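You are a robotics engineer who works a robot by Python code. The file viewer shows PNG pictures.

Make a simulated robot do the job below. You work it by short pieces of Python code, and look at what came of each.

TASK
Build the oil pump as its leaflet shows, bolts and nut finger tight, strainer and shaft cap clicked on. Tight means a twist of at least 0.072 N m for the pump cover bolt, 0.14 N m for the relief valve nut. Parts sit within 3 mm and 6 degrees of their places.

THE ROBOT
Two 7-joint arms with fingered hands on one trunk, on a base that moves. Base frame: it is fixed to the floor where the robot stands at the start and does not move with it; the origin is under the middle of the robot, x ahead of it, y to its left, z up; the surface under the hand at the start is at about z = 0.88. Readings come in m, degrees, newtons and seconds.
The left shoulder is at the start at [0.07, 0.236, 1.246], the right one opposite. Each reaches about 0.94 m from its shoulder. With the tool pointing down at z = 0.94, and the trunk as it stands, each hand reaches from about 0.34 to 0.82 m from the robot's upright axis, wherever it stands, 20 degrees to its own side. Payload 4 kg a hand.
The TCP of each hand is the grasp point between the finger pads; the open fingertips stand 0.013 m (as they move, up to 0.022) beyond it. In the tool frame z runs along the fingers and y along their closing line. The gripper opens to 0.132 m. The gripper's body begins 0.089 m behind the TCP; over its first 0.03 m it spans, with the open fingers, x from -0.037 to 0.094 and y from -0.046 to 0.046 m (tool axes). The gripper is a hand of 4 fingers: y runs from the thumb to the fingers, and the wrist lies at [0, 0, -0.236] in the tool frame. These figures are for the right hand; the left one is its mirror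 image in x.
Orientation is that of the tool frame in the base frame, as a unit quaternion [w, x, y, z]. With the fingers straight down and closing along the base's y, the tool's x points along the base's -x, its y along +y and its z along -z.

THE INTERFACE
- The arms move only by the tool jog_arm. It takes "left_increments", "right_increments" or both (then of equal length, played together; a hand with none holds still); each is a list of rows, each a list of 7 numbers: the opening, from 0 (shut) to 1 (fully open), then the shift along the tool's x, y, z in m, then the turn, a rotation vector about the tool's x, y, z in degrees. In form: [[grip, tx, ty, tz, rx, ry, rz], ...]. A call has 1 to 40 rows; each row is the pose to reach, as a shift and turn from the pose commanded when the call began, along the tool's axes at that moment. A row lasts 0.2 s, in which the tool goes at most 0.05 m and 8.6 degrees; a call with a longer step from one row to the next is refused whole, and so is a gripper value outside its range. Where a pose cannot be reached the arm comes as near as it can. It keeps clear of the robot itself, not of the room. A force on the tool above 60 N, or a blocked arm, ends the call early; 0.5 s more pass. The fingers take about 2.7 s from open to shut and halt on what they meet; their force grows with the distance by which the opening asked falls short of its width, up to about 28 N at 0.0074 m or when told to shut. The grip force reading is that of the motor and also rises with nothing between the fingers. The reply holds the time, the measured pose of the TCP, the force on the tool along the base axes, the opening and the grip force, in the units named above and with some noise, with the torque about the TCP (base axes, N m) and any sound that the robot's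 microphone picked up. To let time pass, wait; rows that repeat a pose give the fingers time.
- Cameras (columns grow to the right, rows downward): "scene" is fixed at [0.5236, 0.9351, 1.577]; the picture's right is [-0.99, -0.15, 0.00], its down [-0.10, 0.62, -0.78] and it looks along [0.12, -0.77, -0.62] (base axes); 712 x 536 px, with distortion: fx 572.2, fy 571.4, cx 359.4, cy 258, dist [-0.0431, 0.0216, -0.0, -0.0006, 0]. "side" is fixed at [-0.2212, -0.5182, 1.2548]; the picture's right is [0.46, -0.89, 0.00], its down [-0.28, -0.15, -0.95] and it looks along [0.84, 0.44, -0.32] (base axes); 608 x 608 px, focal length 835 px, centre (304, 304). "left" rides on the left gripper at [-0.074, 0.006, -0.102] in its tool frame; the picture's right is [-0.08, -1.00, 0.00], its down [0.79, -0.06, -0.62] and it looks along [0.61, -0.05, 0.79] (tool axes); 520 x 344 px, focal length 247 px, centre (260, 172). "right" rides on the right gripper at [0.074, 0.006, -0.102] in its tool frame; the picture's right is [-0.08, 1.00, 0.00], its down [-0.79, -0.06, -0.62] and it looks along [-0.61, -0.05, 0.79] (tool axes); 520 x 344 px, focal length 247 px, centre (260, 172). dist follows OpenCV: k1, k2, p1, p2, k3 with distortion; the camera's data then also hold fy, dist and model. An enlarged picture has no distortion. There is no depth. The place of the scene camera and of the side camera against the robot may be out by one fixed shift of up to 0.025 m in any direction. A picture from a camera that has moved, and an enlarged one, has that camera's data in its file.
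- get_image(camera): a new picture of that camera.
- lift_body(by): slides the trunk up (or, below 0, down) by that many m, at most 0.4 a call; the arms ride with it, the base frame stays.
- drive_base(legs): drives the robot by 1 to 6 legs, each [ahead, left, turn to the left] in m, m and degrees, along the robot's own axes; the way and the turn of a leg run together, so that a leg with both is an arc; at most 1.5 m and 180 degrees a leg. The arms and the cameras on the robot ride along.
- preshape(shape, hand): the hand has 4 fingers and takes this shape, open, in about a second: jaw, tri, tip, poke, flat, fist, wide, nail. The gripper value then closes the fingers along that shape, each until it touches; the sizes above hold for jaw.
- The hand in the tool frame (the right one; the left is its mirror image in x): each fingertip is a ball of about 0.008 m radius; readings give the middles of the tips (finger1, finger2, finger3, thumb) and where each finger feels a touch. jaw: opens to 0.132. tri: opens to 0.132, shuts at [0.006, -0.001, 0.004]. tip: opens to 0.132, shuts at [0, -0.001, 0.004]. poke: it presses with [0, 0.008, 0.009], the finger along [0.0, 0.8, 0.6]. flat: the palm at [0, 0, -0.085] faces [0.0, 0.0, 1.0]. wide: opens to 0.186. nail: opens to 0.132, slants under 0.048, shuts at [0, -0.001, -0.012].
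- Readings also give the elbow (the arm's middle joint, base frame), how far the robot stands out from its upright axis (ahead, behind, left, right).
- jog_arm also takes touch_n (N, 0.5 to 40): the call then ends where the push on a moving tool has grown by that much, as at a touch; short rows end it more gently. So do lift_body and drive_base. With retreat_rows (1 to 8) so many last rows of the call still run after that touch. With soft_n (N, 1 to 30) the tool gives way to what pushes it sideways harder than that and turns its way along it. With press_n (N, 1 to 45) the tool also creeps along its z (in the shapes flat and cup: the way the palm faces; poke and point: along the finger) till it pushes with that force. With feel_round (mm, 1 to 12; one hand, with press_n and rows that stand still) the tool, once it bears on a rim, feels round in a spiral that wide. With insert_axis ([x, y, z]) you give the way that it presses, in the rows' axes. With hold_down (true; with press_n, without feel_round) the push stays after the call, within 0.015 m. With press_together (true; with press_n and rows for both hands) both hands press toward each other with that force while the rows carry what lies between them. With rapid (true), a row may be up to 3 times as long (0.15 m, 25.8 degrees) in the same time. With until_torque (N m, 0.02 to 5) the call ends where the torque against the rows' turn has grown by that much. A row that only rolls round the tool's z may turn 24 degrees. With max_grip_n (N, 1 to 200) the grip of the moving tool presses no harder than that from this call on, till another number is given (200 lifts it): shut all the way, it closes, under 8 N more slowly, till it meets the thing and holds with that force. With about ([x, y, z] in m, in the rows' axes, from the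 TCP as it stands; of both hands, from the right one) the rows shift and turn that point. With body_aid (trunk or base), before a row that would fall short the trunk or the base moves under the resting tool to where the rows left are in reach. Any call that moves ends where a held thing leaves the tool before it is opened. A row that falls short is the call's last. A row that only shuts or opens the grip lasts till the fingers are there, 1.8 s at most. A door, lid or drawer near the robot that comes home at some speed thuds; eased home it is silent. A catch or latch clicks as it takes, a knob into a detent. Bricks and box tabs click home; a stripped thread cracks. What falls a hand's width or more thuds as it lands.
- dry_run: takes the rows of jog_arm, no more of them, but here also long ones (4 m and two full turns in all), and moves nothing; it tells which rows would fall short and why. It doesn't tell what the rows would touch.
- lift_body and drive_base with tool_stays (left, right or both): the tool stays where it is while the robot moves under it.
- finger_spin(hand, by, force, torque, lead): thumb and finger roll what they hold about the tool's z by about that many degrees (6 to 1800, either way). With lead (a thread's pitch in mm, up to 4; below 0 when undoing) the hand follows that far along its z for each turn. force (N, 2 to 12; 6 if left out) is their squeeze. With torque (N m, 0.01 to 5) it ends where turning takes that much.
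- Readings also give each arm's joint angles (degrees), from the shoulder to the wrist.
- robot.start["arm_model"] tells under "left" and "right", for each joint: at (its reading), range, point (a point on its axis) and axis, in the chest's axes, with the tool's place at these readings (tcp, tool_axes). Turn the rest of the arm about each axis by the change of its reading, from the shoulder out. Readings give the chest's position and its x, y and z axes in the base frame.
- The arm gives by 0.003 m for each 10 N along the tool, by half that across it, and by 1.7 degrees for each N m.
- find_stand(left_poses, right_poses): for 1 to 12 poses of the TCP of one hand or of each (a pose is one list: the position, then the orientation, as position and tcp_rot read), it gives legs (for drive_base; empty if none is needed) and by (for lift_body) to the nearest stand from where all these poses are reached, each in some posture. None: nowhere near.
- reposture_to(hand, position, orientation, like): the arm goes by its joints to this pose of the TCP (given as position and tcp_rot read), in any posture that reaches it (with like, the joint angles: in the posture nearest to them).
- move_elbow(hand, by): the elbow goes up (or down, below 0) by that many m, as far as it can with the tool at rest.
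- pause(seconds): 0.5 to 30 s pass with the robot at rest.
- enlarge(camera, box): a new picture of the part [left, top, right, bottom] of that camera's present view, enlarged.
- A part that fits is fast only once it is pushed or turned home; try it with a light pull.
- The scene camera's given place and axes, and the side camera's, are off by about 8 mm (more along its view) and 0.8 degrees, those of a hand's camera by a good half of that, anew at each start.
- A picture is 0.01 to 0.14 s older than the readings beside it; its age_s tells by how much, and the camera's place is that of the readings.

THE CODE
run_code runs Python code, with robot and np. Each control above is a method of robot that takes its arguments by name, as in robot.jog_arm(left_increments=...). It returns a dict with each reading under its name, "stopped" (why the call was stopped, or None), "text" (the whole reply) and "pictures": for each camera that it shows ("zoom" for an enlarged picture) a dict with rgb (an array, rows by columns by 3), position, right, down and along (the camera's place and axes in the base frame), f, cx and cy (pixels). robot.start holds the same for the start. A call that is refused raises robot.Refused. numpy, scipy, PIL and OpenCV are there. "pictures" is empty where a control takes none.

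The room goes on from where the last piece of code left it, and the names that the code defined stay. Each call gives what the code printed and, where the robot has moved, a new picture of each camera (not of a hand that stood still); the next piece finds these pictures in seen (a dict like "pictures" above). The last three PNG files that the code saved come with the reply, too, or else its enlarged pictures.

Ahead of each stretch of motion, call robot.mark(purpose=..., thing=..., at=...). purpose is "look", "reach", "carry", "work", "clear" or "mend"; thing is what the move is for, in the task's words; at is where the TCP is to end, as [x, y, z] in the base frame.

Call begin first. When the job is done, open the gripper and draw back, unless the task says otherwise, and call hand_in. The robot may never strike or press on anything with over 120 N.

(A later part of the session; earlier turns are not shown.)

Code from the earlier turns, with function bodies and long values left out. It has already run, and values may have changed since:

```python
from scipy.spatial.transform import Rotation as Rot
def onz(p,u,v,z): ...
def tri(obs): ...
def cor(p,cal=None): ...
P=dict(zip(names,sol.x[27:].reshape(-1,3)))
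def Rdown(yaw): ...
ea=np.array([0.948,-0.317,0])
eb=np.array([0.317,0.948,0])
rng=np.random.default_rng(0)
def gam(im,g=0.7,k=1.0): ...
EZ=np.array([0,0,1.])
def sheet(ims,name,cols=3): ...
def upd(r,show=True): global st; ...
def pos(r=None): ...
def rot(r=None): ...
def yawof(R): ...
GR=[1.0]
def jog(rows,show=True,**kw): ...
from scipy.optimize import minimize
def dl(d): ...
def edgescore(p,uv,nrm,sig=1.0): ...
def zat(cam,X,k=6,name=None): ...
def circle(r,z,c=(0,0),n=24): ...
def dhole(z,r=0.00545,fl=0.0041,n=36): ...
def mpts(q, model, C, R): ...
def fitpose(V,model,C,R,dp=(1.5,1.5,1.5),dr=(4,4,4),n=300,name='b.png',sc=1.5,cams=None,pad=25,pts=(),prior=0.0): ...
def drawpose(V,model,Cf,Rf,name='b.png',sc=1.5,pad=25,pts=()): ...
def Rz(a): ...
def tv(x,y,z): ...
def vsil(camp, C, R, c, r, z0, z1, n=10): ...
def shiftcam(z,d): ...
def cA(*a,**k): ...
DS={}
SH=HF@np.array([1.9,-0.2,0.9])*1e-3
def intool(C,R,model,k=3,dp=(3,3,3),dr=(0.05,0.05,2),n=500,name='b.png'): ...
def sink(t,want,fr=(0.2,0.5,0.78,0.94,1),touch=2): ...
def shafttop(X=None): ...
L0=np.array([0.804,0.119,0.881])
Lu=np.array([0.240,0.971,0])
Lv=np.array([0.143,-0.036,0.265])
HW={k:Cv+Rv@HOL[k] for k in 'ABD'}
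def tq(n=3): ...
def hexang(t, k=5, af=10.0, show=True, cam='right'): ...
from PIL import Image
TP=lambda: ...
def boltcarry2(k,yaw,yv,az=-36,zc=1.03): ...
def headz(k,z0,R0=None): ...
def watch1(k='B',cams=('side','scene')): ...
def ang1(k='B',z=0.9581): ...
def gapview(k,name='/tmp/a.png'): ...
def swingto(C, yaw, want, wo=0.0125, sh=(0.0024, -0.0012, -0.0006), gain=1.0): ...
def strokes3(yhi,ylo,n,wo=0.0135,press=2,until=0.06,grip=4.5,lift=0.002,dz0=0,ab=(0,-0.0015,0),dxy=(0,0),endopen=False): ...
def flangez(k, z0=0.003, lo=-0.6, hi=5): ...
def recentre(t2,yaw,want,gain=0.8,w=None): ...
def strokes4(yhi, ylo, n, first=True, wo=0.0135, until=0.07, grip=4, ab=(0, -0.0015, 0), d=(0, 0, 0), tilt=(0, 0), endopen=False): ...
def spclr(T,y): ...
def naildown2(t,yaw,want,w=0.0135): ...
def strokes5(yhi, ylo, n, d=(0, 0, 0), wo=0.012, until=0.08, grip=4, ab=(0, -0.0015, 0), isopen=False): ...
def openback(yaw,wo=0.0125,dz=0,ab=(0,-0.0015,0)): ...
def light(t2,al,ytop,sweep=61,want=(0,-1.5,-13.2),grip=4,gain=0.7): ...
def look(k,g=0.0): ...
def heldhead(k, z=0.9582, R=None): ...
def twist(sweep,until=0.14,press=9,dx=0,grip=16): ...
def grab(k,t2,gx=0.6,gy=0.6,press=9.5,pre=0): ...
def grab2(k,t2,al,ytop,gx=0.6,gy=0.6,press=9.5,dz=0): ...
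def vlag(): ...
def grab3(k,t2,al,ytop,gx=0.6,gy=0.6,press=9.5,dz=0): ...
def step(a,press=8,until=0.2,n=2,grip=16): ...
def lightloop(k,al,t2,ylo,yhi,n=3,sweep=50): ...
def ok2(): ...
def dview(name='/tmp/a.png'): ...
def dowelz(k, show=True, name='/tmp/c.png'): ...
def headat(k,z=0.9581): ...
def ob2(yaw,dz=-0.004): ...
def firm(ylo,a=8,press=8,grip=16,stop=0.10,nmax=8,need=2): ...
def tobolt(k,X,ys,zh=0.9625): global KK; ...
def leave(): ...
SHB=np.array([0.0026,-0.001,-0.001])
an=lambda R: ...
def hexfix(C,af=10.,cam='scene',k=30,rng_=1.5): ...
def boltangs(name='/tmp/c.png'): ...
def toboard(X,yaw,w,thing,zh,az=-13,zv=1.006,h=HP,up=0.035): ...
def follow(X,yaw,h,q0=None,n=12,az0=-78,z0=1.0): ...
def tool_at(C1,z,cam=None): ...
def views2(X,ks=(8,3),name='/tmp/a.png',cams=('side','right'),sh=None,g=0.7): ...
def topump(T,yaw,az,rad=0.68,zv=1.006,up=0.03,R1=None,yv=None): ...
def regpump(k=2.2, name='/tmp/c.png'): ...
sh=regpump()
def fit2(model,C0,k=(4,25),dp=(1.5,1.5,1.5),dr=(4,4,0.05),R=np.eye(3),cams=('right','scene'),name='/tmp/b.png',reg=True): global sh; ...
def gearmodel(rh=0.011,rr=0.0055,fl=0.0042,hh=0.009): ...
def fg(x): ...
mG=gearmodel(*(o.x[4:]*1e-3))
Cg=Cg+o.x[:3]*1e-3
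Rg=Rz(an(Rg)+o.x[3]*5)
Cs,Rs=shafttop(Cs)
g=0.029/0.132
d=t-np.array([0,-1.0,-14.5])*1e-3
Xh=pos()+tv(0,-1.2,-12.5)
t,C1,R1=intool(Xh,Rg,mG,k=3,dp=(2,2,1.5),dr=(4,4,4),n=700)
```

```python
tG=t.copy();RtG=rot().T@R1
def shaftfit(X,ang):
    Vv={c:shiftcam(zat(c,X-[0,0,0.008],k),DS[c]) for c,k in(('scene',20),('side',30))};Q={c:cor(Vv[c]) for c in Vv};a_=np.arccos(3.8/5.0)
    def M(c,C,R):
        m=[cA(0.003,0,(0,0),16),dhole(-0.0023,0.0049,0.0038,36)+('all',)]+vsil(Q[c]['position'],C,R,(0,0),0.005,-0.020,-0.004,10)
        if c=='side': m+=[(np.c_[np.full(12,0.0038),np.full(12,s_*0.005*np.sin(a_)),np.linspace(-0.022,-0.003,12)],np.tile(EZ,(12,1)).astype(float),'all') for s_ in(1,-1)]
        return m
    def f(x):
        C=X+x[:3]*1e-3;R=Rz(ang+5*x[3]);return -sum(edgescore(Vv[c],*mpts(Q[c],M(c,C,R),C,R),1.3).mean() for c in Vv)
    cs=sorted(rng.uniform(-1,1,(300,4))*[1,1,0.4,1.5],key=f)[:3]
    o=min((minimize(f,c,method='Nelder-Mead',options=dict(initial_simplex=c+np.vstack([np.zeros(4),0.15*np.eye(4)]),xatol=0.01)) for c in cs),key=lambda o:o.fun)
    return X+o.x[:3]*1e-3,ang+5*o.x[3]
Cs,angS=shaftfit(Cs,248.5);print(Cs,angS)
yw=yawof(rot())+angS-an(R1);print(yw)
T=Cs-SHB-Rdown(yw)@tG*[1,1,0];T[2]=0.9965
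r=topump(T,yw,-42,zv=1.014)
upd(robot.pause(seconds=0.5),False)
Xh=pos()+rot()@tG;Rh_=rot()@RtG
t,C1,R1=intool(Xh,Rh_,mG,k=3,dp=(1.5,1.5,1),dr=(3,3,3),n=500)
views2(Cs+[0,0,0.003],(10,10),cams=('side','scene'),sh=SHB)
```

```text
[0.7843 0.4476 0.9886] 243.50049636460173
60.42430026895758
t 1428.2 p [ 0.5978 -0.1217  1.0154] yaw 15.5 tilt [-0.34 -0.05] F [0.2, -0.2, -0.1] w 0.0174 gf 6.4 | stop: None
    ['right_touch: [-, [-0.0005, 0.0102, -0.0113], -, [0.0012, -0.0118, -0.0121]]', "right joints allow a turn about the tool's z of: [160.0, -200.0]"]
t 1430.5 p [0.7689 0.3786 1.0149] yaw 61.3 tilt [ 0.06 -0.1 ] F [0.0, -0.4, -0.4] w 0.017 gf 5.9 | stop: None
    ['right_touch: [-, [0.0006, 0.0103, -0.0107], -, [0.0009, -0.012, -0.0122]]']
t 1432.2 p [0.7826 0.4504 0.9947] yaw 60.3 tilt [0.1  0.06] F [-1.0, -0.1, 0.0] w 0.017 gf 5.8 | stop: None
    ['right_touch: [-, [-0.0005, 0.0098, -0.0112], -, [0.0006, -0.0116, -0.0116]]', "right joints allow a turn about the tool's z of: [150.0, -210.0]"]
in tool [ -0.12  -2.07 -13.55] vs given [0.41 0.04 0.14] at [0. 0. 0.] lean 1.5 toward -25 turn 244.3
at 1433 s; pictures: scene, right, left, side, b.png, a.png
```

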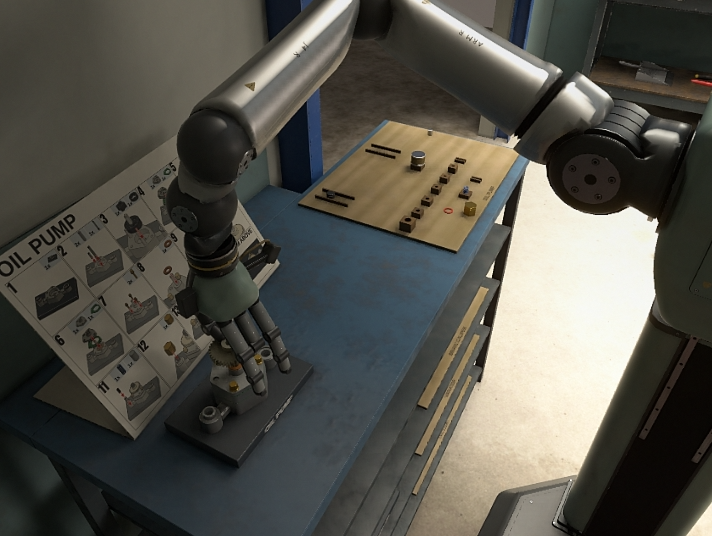

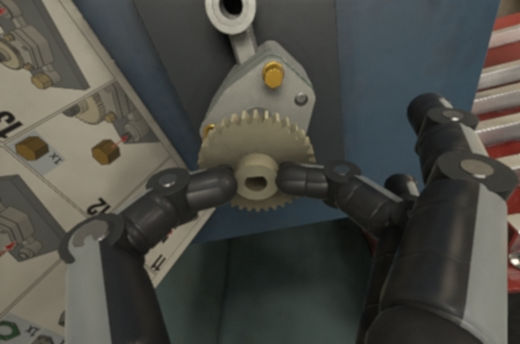

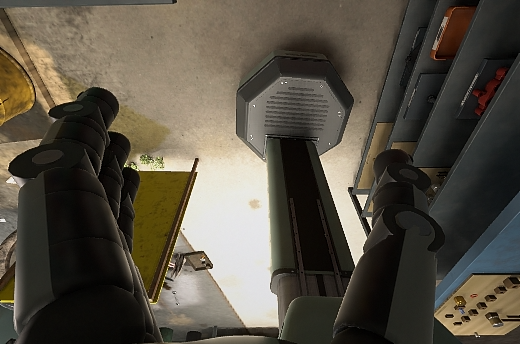

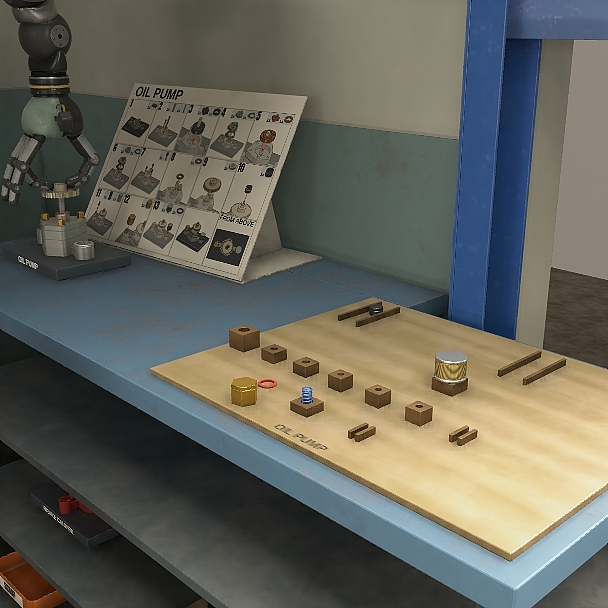

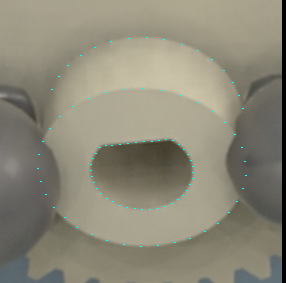

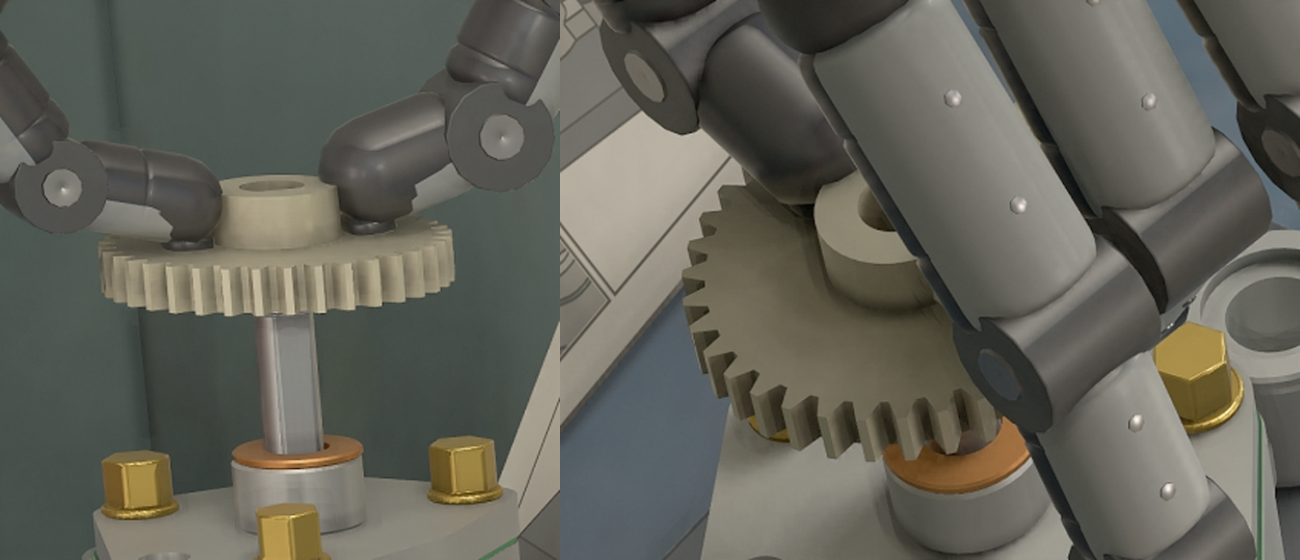

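```python
angS=247.5
def gearnow(C0,R0,cams=('right','scene','side'),dr=(2,2,3)):
    global sh
    sh=regpump()
    Vv={'right':shiftcam(zat('right',C0-sh,3),sh),'scene':shiftcam(zat('scene',C0,18),DS['scene']),'side':zat('side',C0,25)}
    Vv={c:Vv[c] for c in cams}
    C2,R2=fitpose(Vv,mG,C0,R0,dp=(2,2,1.5),dr=dr,n=600,name='/tmp/b.png',sc=1.3)
    Cb=C2+R2@np.array([0,0,-0.017]);print('in tool',(rot().T@(C2-sh-pos())*1e3).round(2),'lean',np.degrees(R2[:2,2]).round(1),'turn',round(an(R2)%360,1),'bottom-shaft',((Cb-Cs)*1e3).round(2));return C2,R2,Cb
C2,R2,Cb=gearnow(C1+SHB,R1)
_=gearnow(C2,R2,cams=('scene','side'))
```

```text
shift [ 1.27 -0.76 -0.91] 0.242
in tool [ -0.03  -1.97 -13.86] lean [ 0.9 -0.2] turn 243.9 bottom-shaft [1.05 1.07 2.02]
shift [ 1.28 -0.74 -0.9 ] 0.242
in tool [ -0.3   -2.13 -13.88] lean [ 0.8 -0.5] turn 246.8 bottom-shaft [1.37 1.35 2.06]
at 1433 s; pictures: c.png, b.png
```

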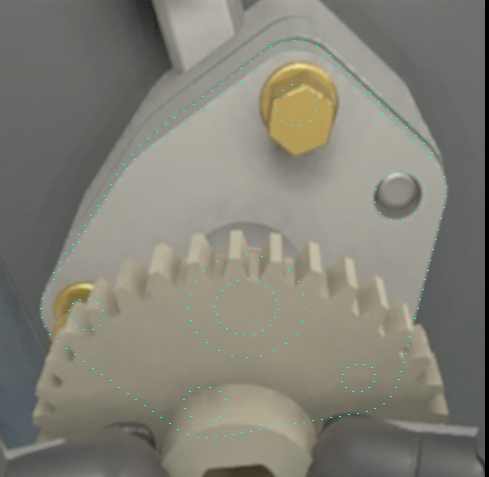

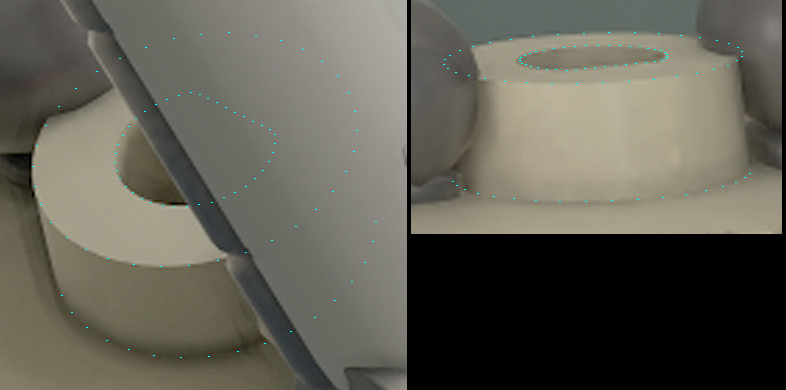

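```python
def nudgepart(Cb,T,da=0,gain=0.7,fr=(0.4,0.8,1,1),touch=2):
    d=np.array(T)-Cb;d[:2]*=gain;ab_=rot().T@(Cb-sh-pos())
    rows=[[GR[0]]+dl(np.r_[d[:2]*min(1,f*1.6),d[2]*f])+[0,0,float(-da*min(1,f*1.6))] for f in fr]
    kw=dict(touch_n=touch) if touch else {}
    return jog(rows,about=[float(v) for v in ab_],**kw),d
Cb=Cb+[0.00015,0.00015,0]
r,d=nudgepart(Cb,Cs-[0,0,0.0008],3.3,gain=0.65)
C2,R2,Cb=gearnow(C2+d,Rz(3.3)@R2)
```

```text
t 1433.7 p [0.7795 0.4487 0.9926] yaw 63.4 tilt [-0.06  0.1 ] F [0.5, 0.3, -0.2] w 0.017 gf 5.9 | stop: None
    ['right_touch: [-, [0.0002, 0.0096, -0.0113], -, [0.0007, -0.0114, -0.0127]]', "right joints allow a turn about the tool's z of: [160.0, -210.0]"]
shift [ 2.19 -0.05 -0.81] 0.23
in tool [ -0.31  -2.13 -13.75] lean [1.3 0. ] turn 248.1 bottom-shaft [-0.89  0.31 -0.08]
at 1434 s; pictures: scene, right, side, c.png, b.png
```

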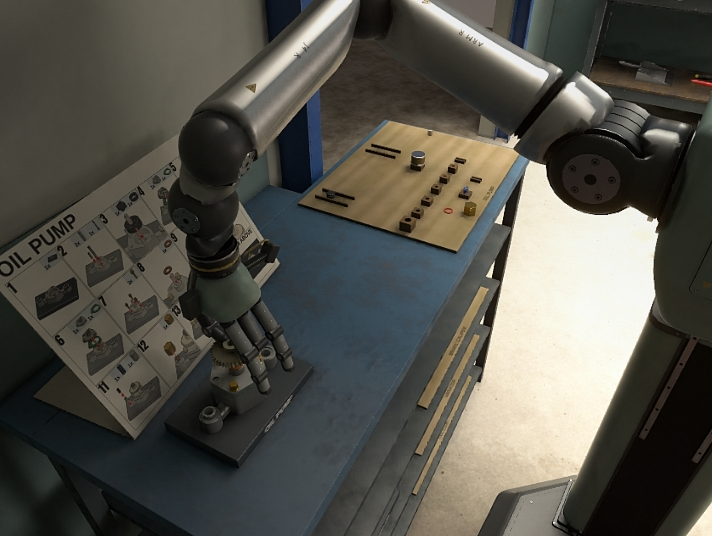

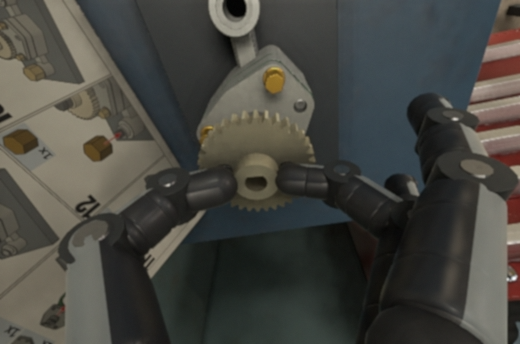

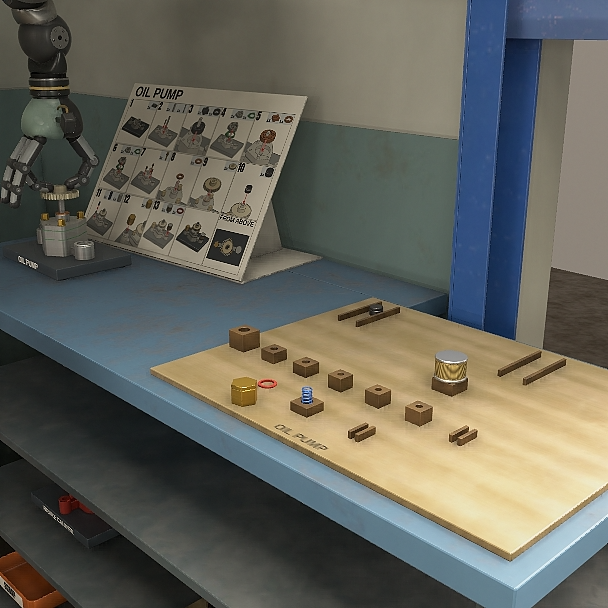

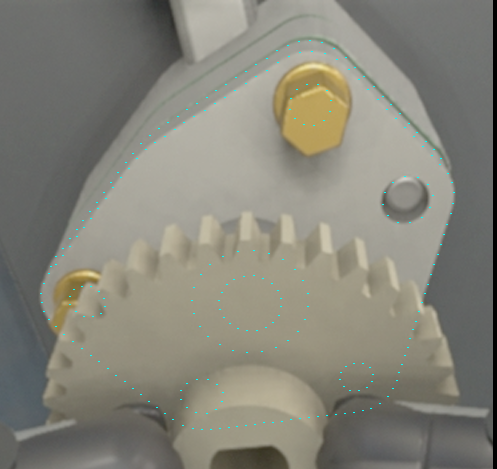

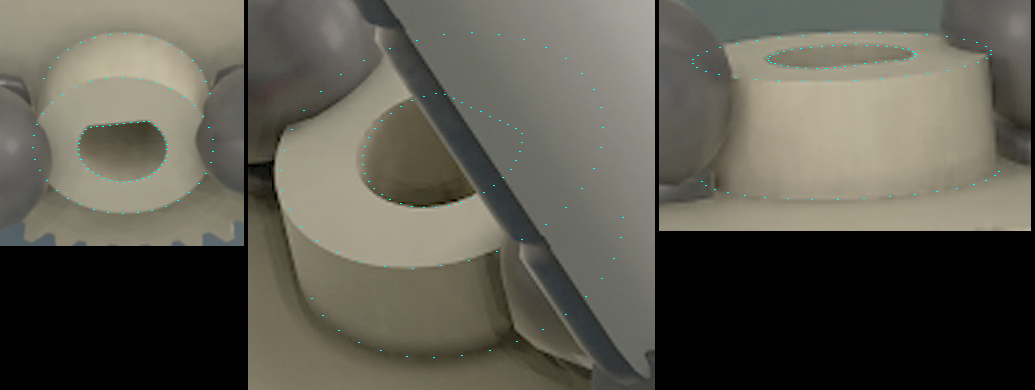

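```python
r,d=nudgepart(Cb,Cs-[0,0,0.0012],0,gain=0.35,fr=(0.6,1,1))
C2,R2,Cb=gearnow(C2+d,R2)
```

```text
t 1434.5 p [0.7803 0.4492 0.9935] yaw 63.4 tilt [-0.06  0.1 ] F [0.3, -0.7, 0.2] w 0.017 gf 5.6 | stop: None
    ['right_touch: [-, [-0.001, 0.0097, -0.0111], -, [0.0014, -0.0115, -0.0121]]', "right joints allow a turn about the tool's z of: [160.0, -210.0]"]
shift [ 2.26 -1.21 -1.41] 0.231
in tool [ -0.52  -2.36 -12.99] lean [ 1.1 -0.4] turn 247.6 bottom-shaft [ 0.34 -0.16 -0.55]
at 1435 s; pictures: scene, side, c.png, b.png
```

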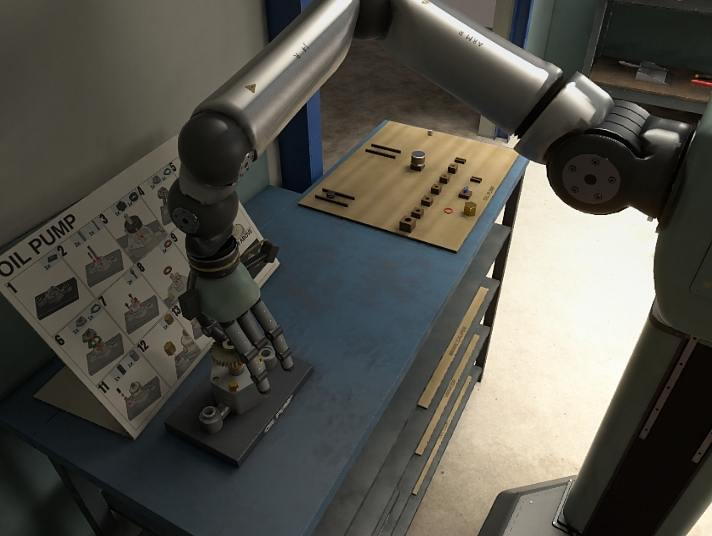

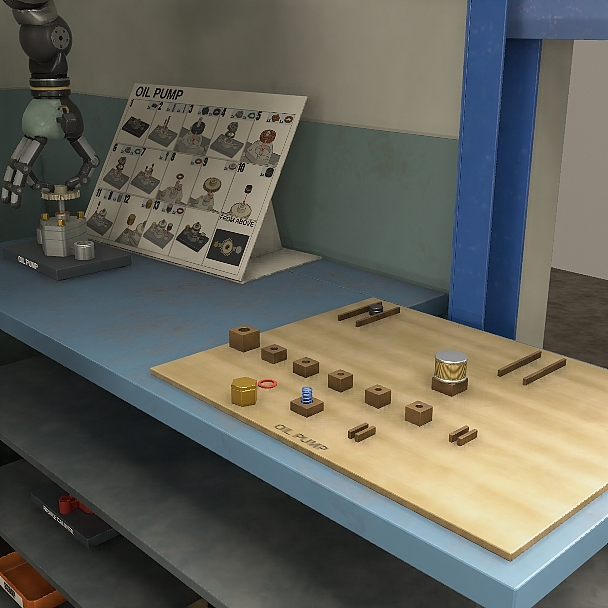

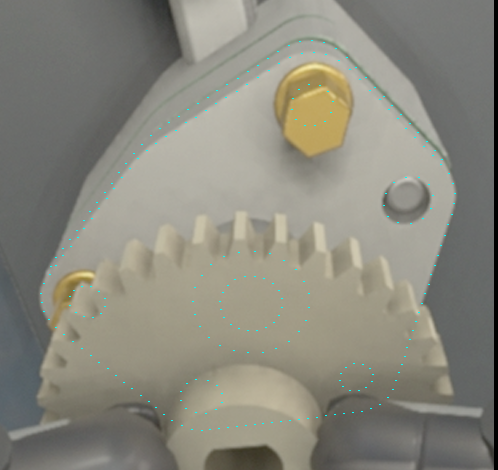

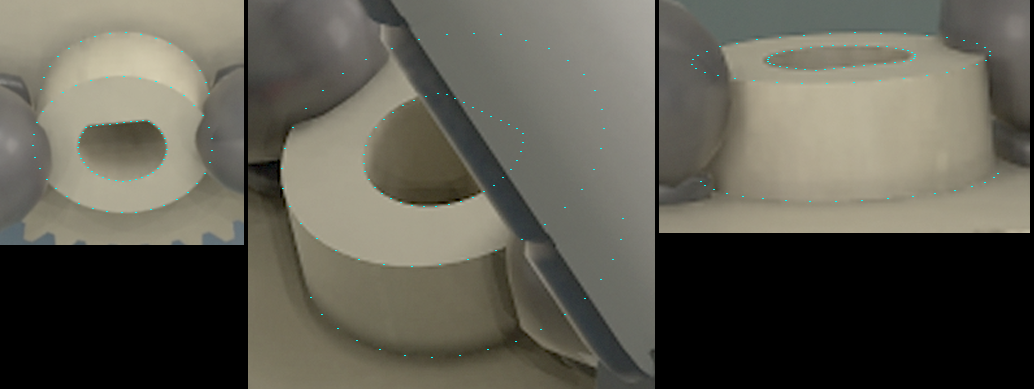

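```python
dz=Cb[2]-0.9627
zs=[0.0015,0.003,0.0045,0.006,0.009,0.013,0.017,0.021,0.024,dz+0.001]
z0=pos()[2]
r=jog([[0]+dl([0,0,-z])+[0,0,0] for z in zs],touch_n=3);print(TP(),(z0-pos()[2])*1e3)
views2(np.r_[Cs[:2],0.975],(10,2.5),cams=('side','right'),sh=SHB)
```

```text
t 1435.9 p [0.7805 0.4472 0.987 ] yaw 63.4 tilt [-0.06  0.1 ] F [0.7, -0.2, -0.2] w 0.0015 gf 0.0 | stop: stopped in row 5 (right hand): the held thing left the tool; the commanded pose is now the measured one
    ["right joints allow a turn about the tool's z of: [160.0, -210.0]", 'stopped in row 5 (right hand): the held thing left the tool; the commanded pose is now the measured one']
[[0.7, 6.6, -9.8], [0.2, -13.7, -12.6]] 6.500000000000061
at 1436 s; pictures: scene, right, side, a.png
```

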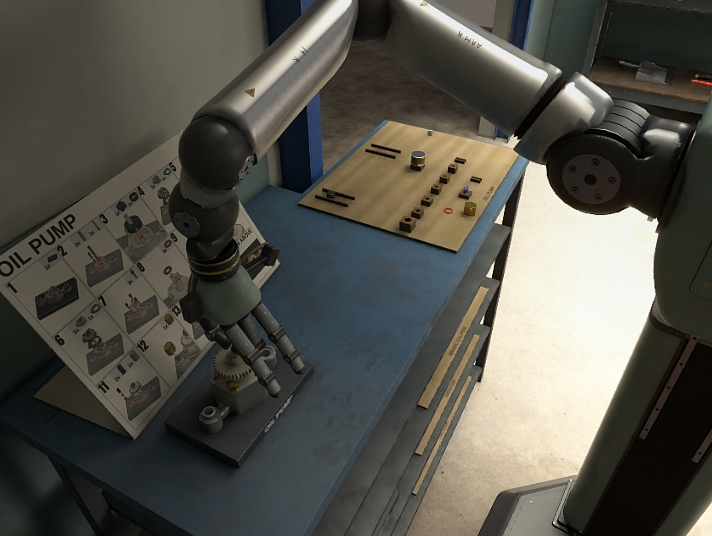

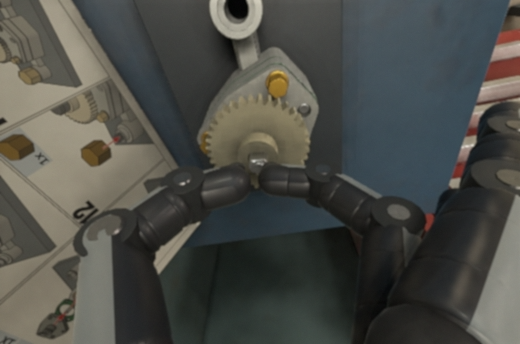

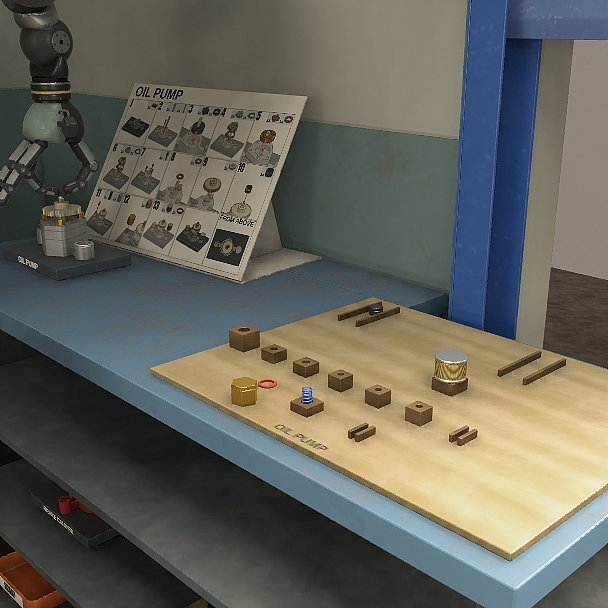

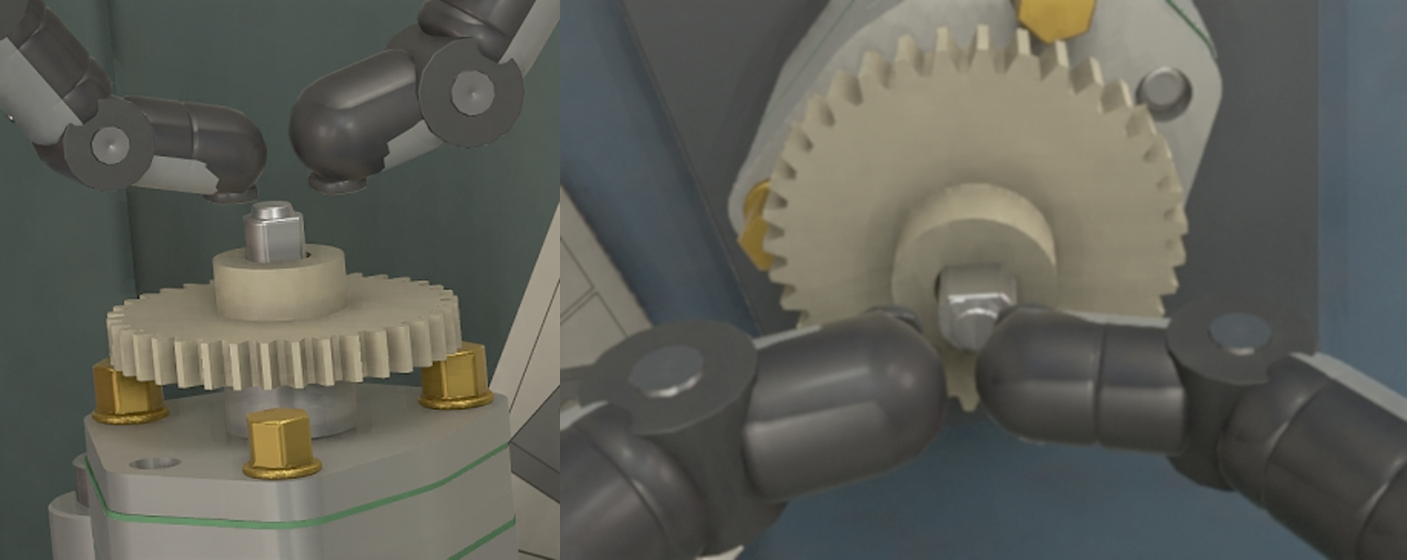

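```python
X=np.r_[Cs[:2],0.9797]
Vv={'right':shiftcam(zat('right',X-sh,3),sh),'side':zat('side',X,25)}
Cg2,Rg2=fitpose(Vv,mG,X,Rz(247),dp=(1,1,1.5),dr=(1,1,3),n=400,name='/tmp/b.png',sc=1.3);print(Cg2,an(Rg2)%360,np.degrees(Rg2[:2,2]))
X=P['cap']
za=zat('side',X-[0,0,0.005],14);zb=shiftcam(zat('scene',X-[0,0,0.005],12),DS['scene'])
sheet([gam(za['rgb'],0.55),gam(zb['rgb'],0.55)],'/tmp/a.png',2)
z=zat('side',L0+Lu*0.421*(1-4.8/5)+Lv/np.linalg.norm(Lv)*0.175,30);Image.fromarray(gam(z['rgb'],0.5)).save('/tmp/c.png')
```

```text
[0.7838 0.4468 0.9793] 246.52638644671669 [0.113  0.1159]
at 1436 s; pictures: b.png, a.png, c.png
```

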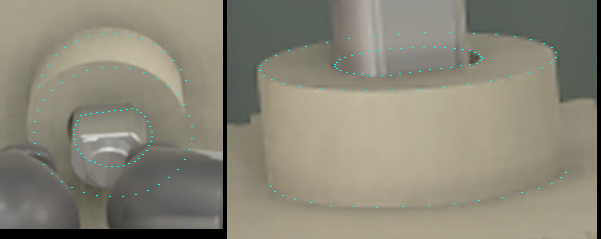

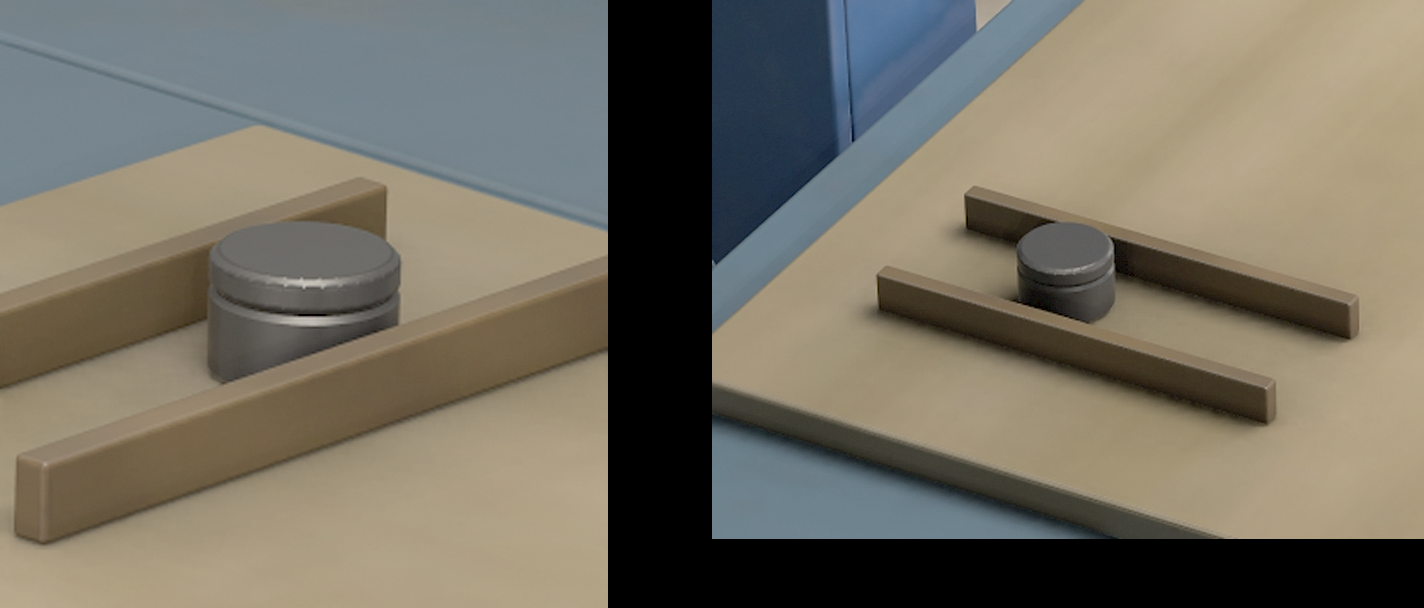

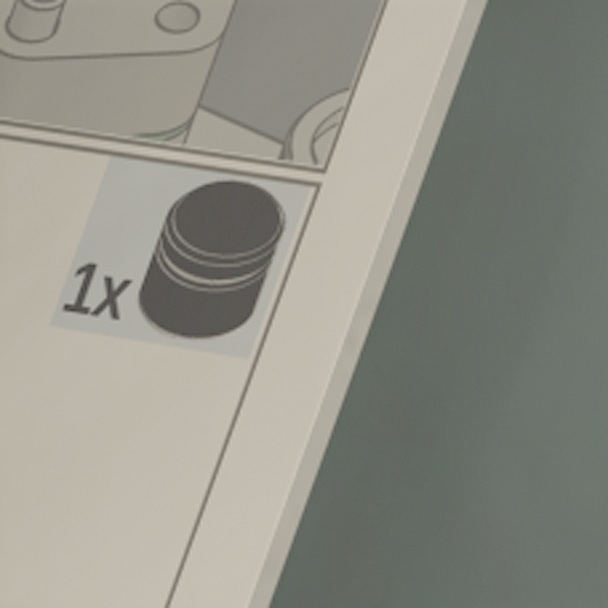

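```python
qa,qb=cor(za),cor(zb)
AB=lambda X:np.round([X@ea*1e3,X@eb*1e3,X[2]*1e3],1)
# near rail in the side view = far rail in the scene view
p1,res=tri([(qa,18,461),(qb,1351-712,303)]);print('rail1 -a end inner',AB(p1),res)
p2,res=tri([(qa,44,464),(qb,1358-712,296)]);print('rail1 outer',AB(p2),res)
p3,res=tri([(qa,386,185),(qb,885-712,267)]);print('rail2 +a end inner',AB(p3),res)
p4=onz(qb,1275-712,379,p3[2]);print('rail2 -a end inner',AB(p4))
p5=onz(qb,966-712,194,p3[2]);print('rail1 +a end inner',AB(p5))
def capmodel(camp,C,R,r=0.009,rt=0.008,h=0.012,z1=-0.0055): return [cA(rt,0,(0,0),30)]+vsil(camp,C,R,(0,0),r,-h+0.001,z1,6)+vsil(camp,C,R,(0,0),r,-0.003,-0.0012,3)
Vv={'side':zat('side',X-[0,0,0.005],25),'scene':shiftcam(zat('scene',X-[0,0,0.005],40),DS['scene'])};Q={c:cor(Vv[c]) for c in Vv};I3=np.eye(3)
def fc(x):
    C=X+x[:3]*1e-3;return -sum(edgescore(Vv[c],*mpts(Q[c],capmodel(Q[c]['position'],C,I3,x[3]*1e-3,x[4]*1e-3),C,I3),1.3).mean() for c in Vv)
cs=sorted(rng.uniform(-1,1,(600,5))*[1.5,1.5,1,0.5,0.5]+[0,0,0,9,8],key=fc)[:3]
o=min((minimize(fc,c,method='Nelder-Mead',options=dict(initial_simplex=c+np.vstack([np.zeros(5),0.15*np.eye(5)]),xatol=0.01)) for c in cs),key=lambda o:o.fun)
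Cc=X+o.x[:3]*1e-3;print(o.x.round(2),Cc,AB(Cc))
ims=[]
for c in Vv: drawpose({c:Vv[c]},capmodel(Q[c]['position'],Cc,I3,o.x[3]*1e-3,o.x[4]*1e-3),Cc,I3,'x.png',2);ims.append(np.array(Image.open('x.png')))
sheet(ims,'/tmp/a.png',2)
```

```text
rail1 -a end inner [701.5 123.2 896.3] [np.float64(0.00030547087196536397), np.float64(0.0003054708719654023)]
rail1 outer [701.6 120.4 896.5] [np.float64(2.79679998264061e-05), np.float64(2.7967999826374455e-05)]
rail2 +a end inner [784.2 151.3 896.4] [np.float64(4.0593947377575466e-05), np.float64(4.0593947377639434e-05)]
rail2 -a end inner [702.3 151.6 896.4]
rail1 +a end inner [783.7 122.4 896.4]
[0.48 0.25 0.16 8.98 8.42] [ 0.759  -0.1106  0.9005] [754.6 135.8 900.5]
at 1436 s; pictures: x.png, a.png
```

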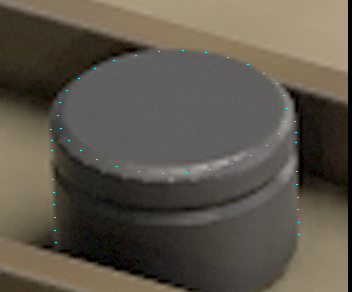

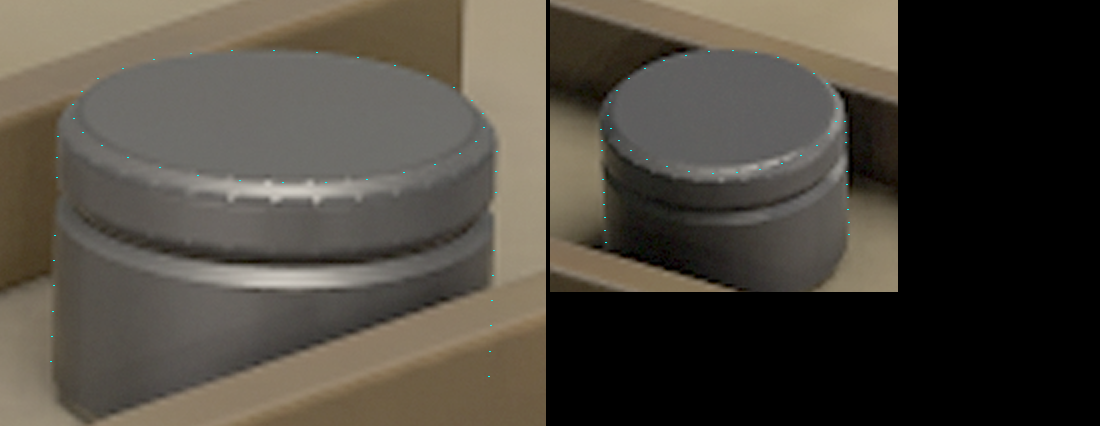

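```python
P['cap']=Cc
r=toboard(Cc-SH,71.5,0.026,'shaft cap',0.905,az=-8,h=26,zv=1.006)
upd(robot.pause(seconds=0.5),False)
def capfit(C0,cams=('right',),shr=None,dp=(3,3,0.5),dr=0.0,name='/tmp/b.png',k=(4,25,30),n=500):
    Vv={}
    for c in cams: Vv[c]=shiftcam(zat('right',C0-shr-[0,0,0.005],k[0]),shr) if c=='right' else shiftcam(zat(c,C0-[0,0,0.005],k[1] if c=='scene' else k[2]),DS[c])
    Q={c:cor(Vv[c]) for c in Vv};s=np.r_[dp,dr,dr].astype(float)
    def pose(x): x=x*s;return C0+x[:3]*1e-3,Rot.from_rotvec(np.radians([x[3],x[4],0])).as_matrix()
    def M(c,C,R): return [cA(0.0084,0,(0,0),30),circle(0.009,-0.012,(0,0),30)+('near',),circle(0.009,-0.0046,(0,0),30)+('near',)]+vsil(Q[c]['position'],C,R,(0,0),0.009,-0.011,-0.0055,5)
    def f(x,sig): C,R=pose(x);return -sum(edgescore(Vv[c],*mpts(Q[c],M(c,C,R),C,R),sig).mean() for c in Vv)*(1-0.01*x[2]**2)
    cs=sorted(rng.uniform(-1,1,(n,5)),key=lambda x:f(x,2.5))[:3]
    o=min((minimize(f,c,args=(1.3,),method='Nelder-Mead',options=dict(initial_simplex=c+np.vstack([np.zeros(5),0.12*np.eye(5)]),xatol=0.01)) for c in cs),key=lambda o:o.fun)
    C,R=pose(o.x);ims=[]
    for c in Vv: drawpose({c:Vv[c]},M(c,C,R),C,R,'/tmp/x.png',1.5,40);ims.append(np.array(Image.open('/tmp/x.png')))
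    import os;os.remove('/tmp/x.png');sheet(ims,name,len(ims))
    t=rot().T@(C-shr-pos());print('cap in tool',(t*1e3).round(2),'lean',np.degrees(R[:2,2]).round(1));return C,R,t
C1,R1,t=capfit(Cc,shr=SH);print(TP());boltangs()
```

```text
t 1438.6 p [0.7414 0.2442 1.0077] yaw 110.9 tilt [-0.26 -0.38] F [0.6, -0.5, 0.8] w 0.0232 gf 0.1 | stop: None
    ["right joints allow a turn about the tool's z of: [220.0, -130.0]"]
t 1441.0 p [ 0.5245 -0.1577  1.0074] yaw 70.3 tilt [-0.19 -0.13] F [0.2, -0.4, -0.1] w 0.0235 gf 0.0 | stop: None
t 1444.3 p [ 0.7579 -0.1086  0.9034] yaw 71.3 tilt [-0.23  0.12] F [-1.2, -0.9, -0.4] w 0.0235 gf 0.1 | stop: None
    ["right joints allow a turn about the tool's z of: [230.0, -180.0]"]
cap in tool [ 0.23 -0.74  2.31] lean [-0.  0.]
[[0.8, 20.9, -11.5], [-0.1, -22.1, -12.3]]
{'A': 30.9, 'B': 47.6, 'D': 25.5}
at 1445 s; pictures: scene, right, left, side, b.png, c.png
```

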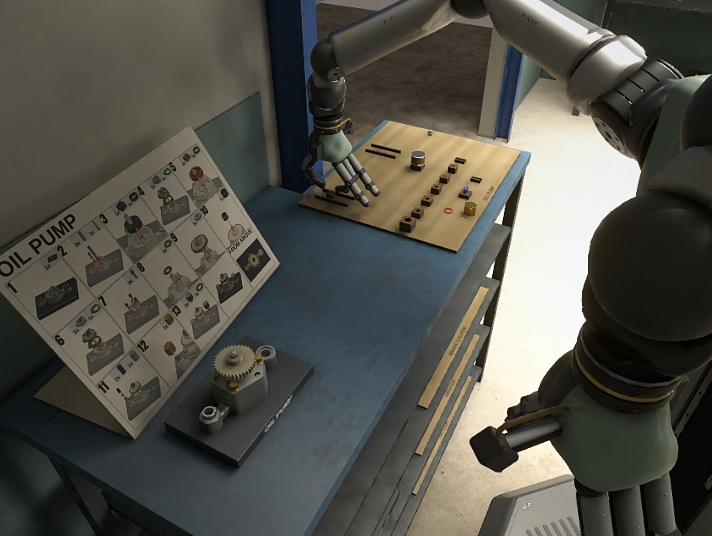

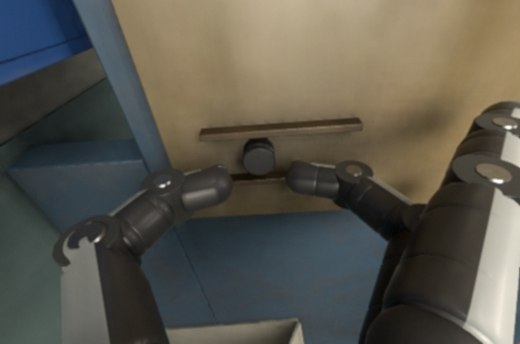

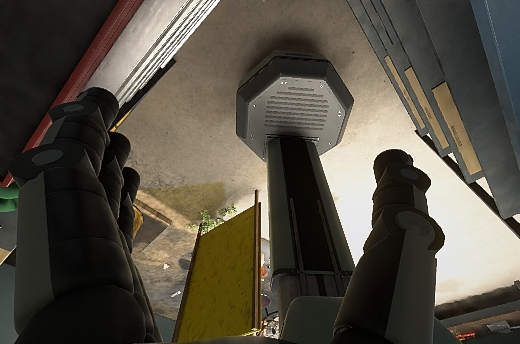

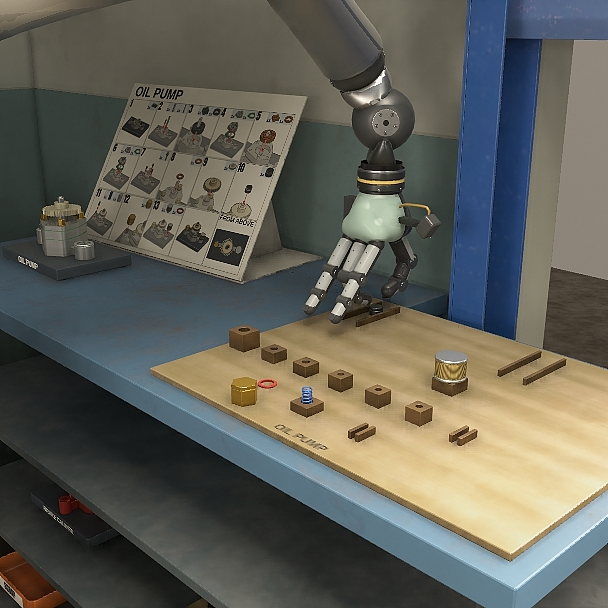

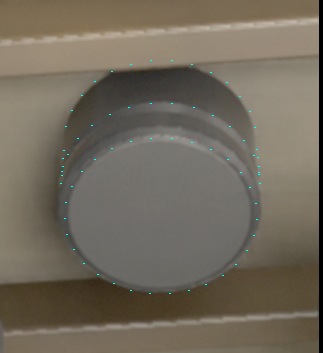

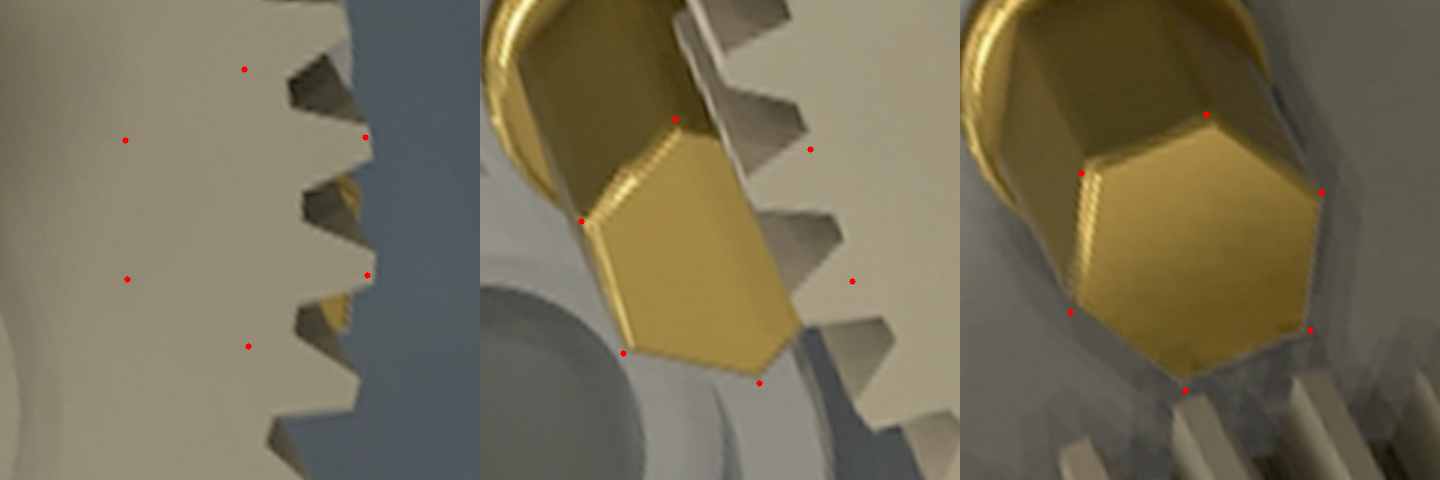

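```python
SREF={k:zat('side',np.r_[HW[k][:2],0.954],40)['rgb'] for k in 'ABD'}
r=sink(t,(0.2,-1.0,-16.5),fr=(0.2,0.45,0.65,0.8,0.9,0.96,1),touch=2)
C1,R1,t=capfit(Cc,shr=SH);print(TP())
if abs(t[0])<0.0016 and t[2]<-0.0135:
    r=jog([[0,0,0,0,0,0,0]]*2,max_grip_n=5);print(TP())
    robot.mark(purpose='carry',thing='shaft cap',at=[0.782,0.448,0.976])
    r=jog([[0,0,0,-z,0,0,0] for z in (0.002,0.007,0.015,0.023,0.028)]);print(TP())
    C1,R1,t=capfit(pos()+tv(0,-1.2,-15)+SH,cams=('right','side'),shr=SH,dp=(2,2,1.5),dr=5)
views2(pos()+[0,0,0.008],(10,3))
```

```text
t 1446.5 p [ 0.7593 -0.109   0.886 ] yaw 71.3 tilt [-0.23  0.12] F [0.1, 0.1, 0.0] w 0.0235 gf 0.0 | stop: None
    ["right joints allow a turn about the tool's z of: [230.0, -190.0]"]
cap in tool [  0.32  -0.76 -14.8 ] lean [0. 0.]
[[0.8, 20.9, -11.5], [-0.1, -22.1, -12.3]]
t 1448.0 p [ 0.7557 -0.1081  0.888 ] yaw 71.2 tilt [-0.84  0.39] F [-1.7, 0.7, 5.3] w 0.0142 gf 4.5 | stop: None
    ['left_mean force: [-0.12, 0.02, 0.05]', 'right_mean force: [-0.88, 0.16, 1.67]', 'right_touch: [[0.0233, 0.0929, 0.0023], [-0.0003, 0.0079, -0.0113], [-0.0231, 0.0937, 0.0018], [0.0002, -0.0089, -0.0131]]', "right joints allow a turn about the tool's z of: [230.0, -190.0]"]
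[[0.3, 13.5, -10.7], [0.3, -17.0, -12.6]]
t 1449.5 p [ 0.7571 -0.1106  0.9143] yaw 71.2 tilt [-0.23  0.12] F [0.1, 0.5, -0.1] w 0.0136 gf 4.8 | stop: None
    ['right_touch: [-, [0.0005, 0.0079, -0.0112], -, [0.0004, -0.0092, -0.0122]]', "right joints allow a turn about the tool's z of: [230.0, -180.0]"]
[[0.3, 13.5, -10.7], [0.3, -17.0, -12.6]]
cap in tool [  0.41  -1.26 -14.78] lean [ 0.3 -0.5]
at 1449 s; pictures: scene, right, side, b.png, a.png
```

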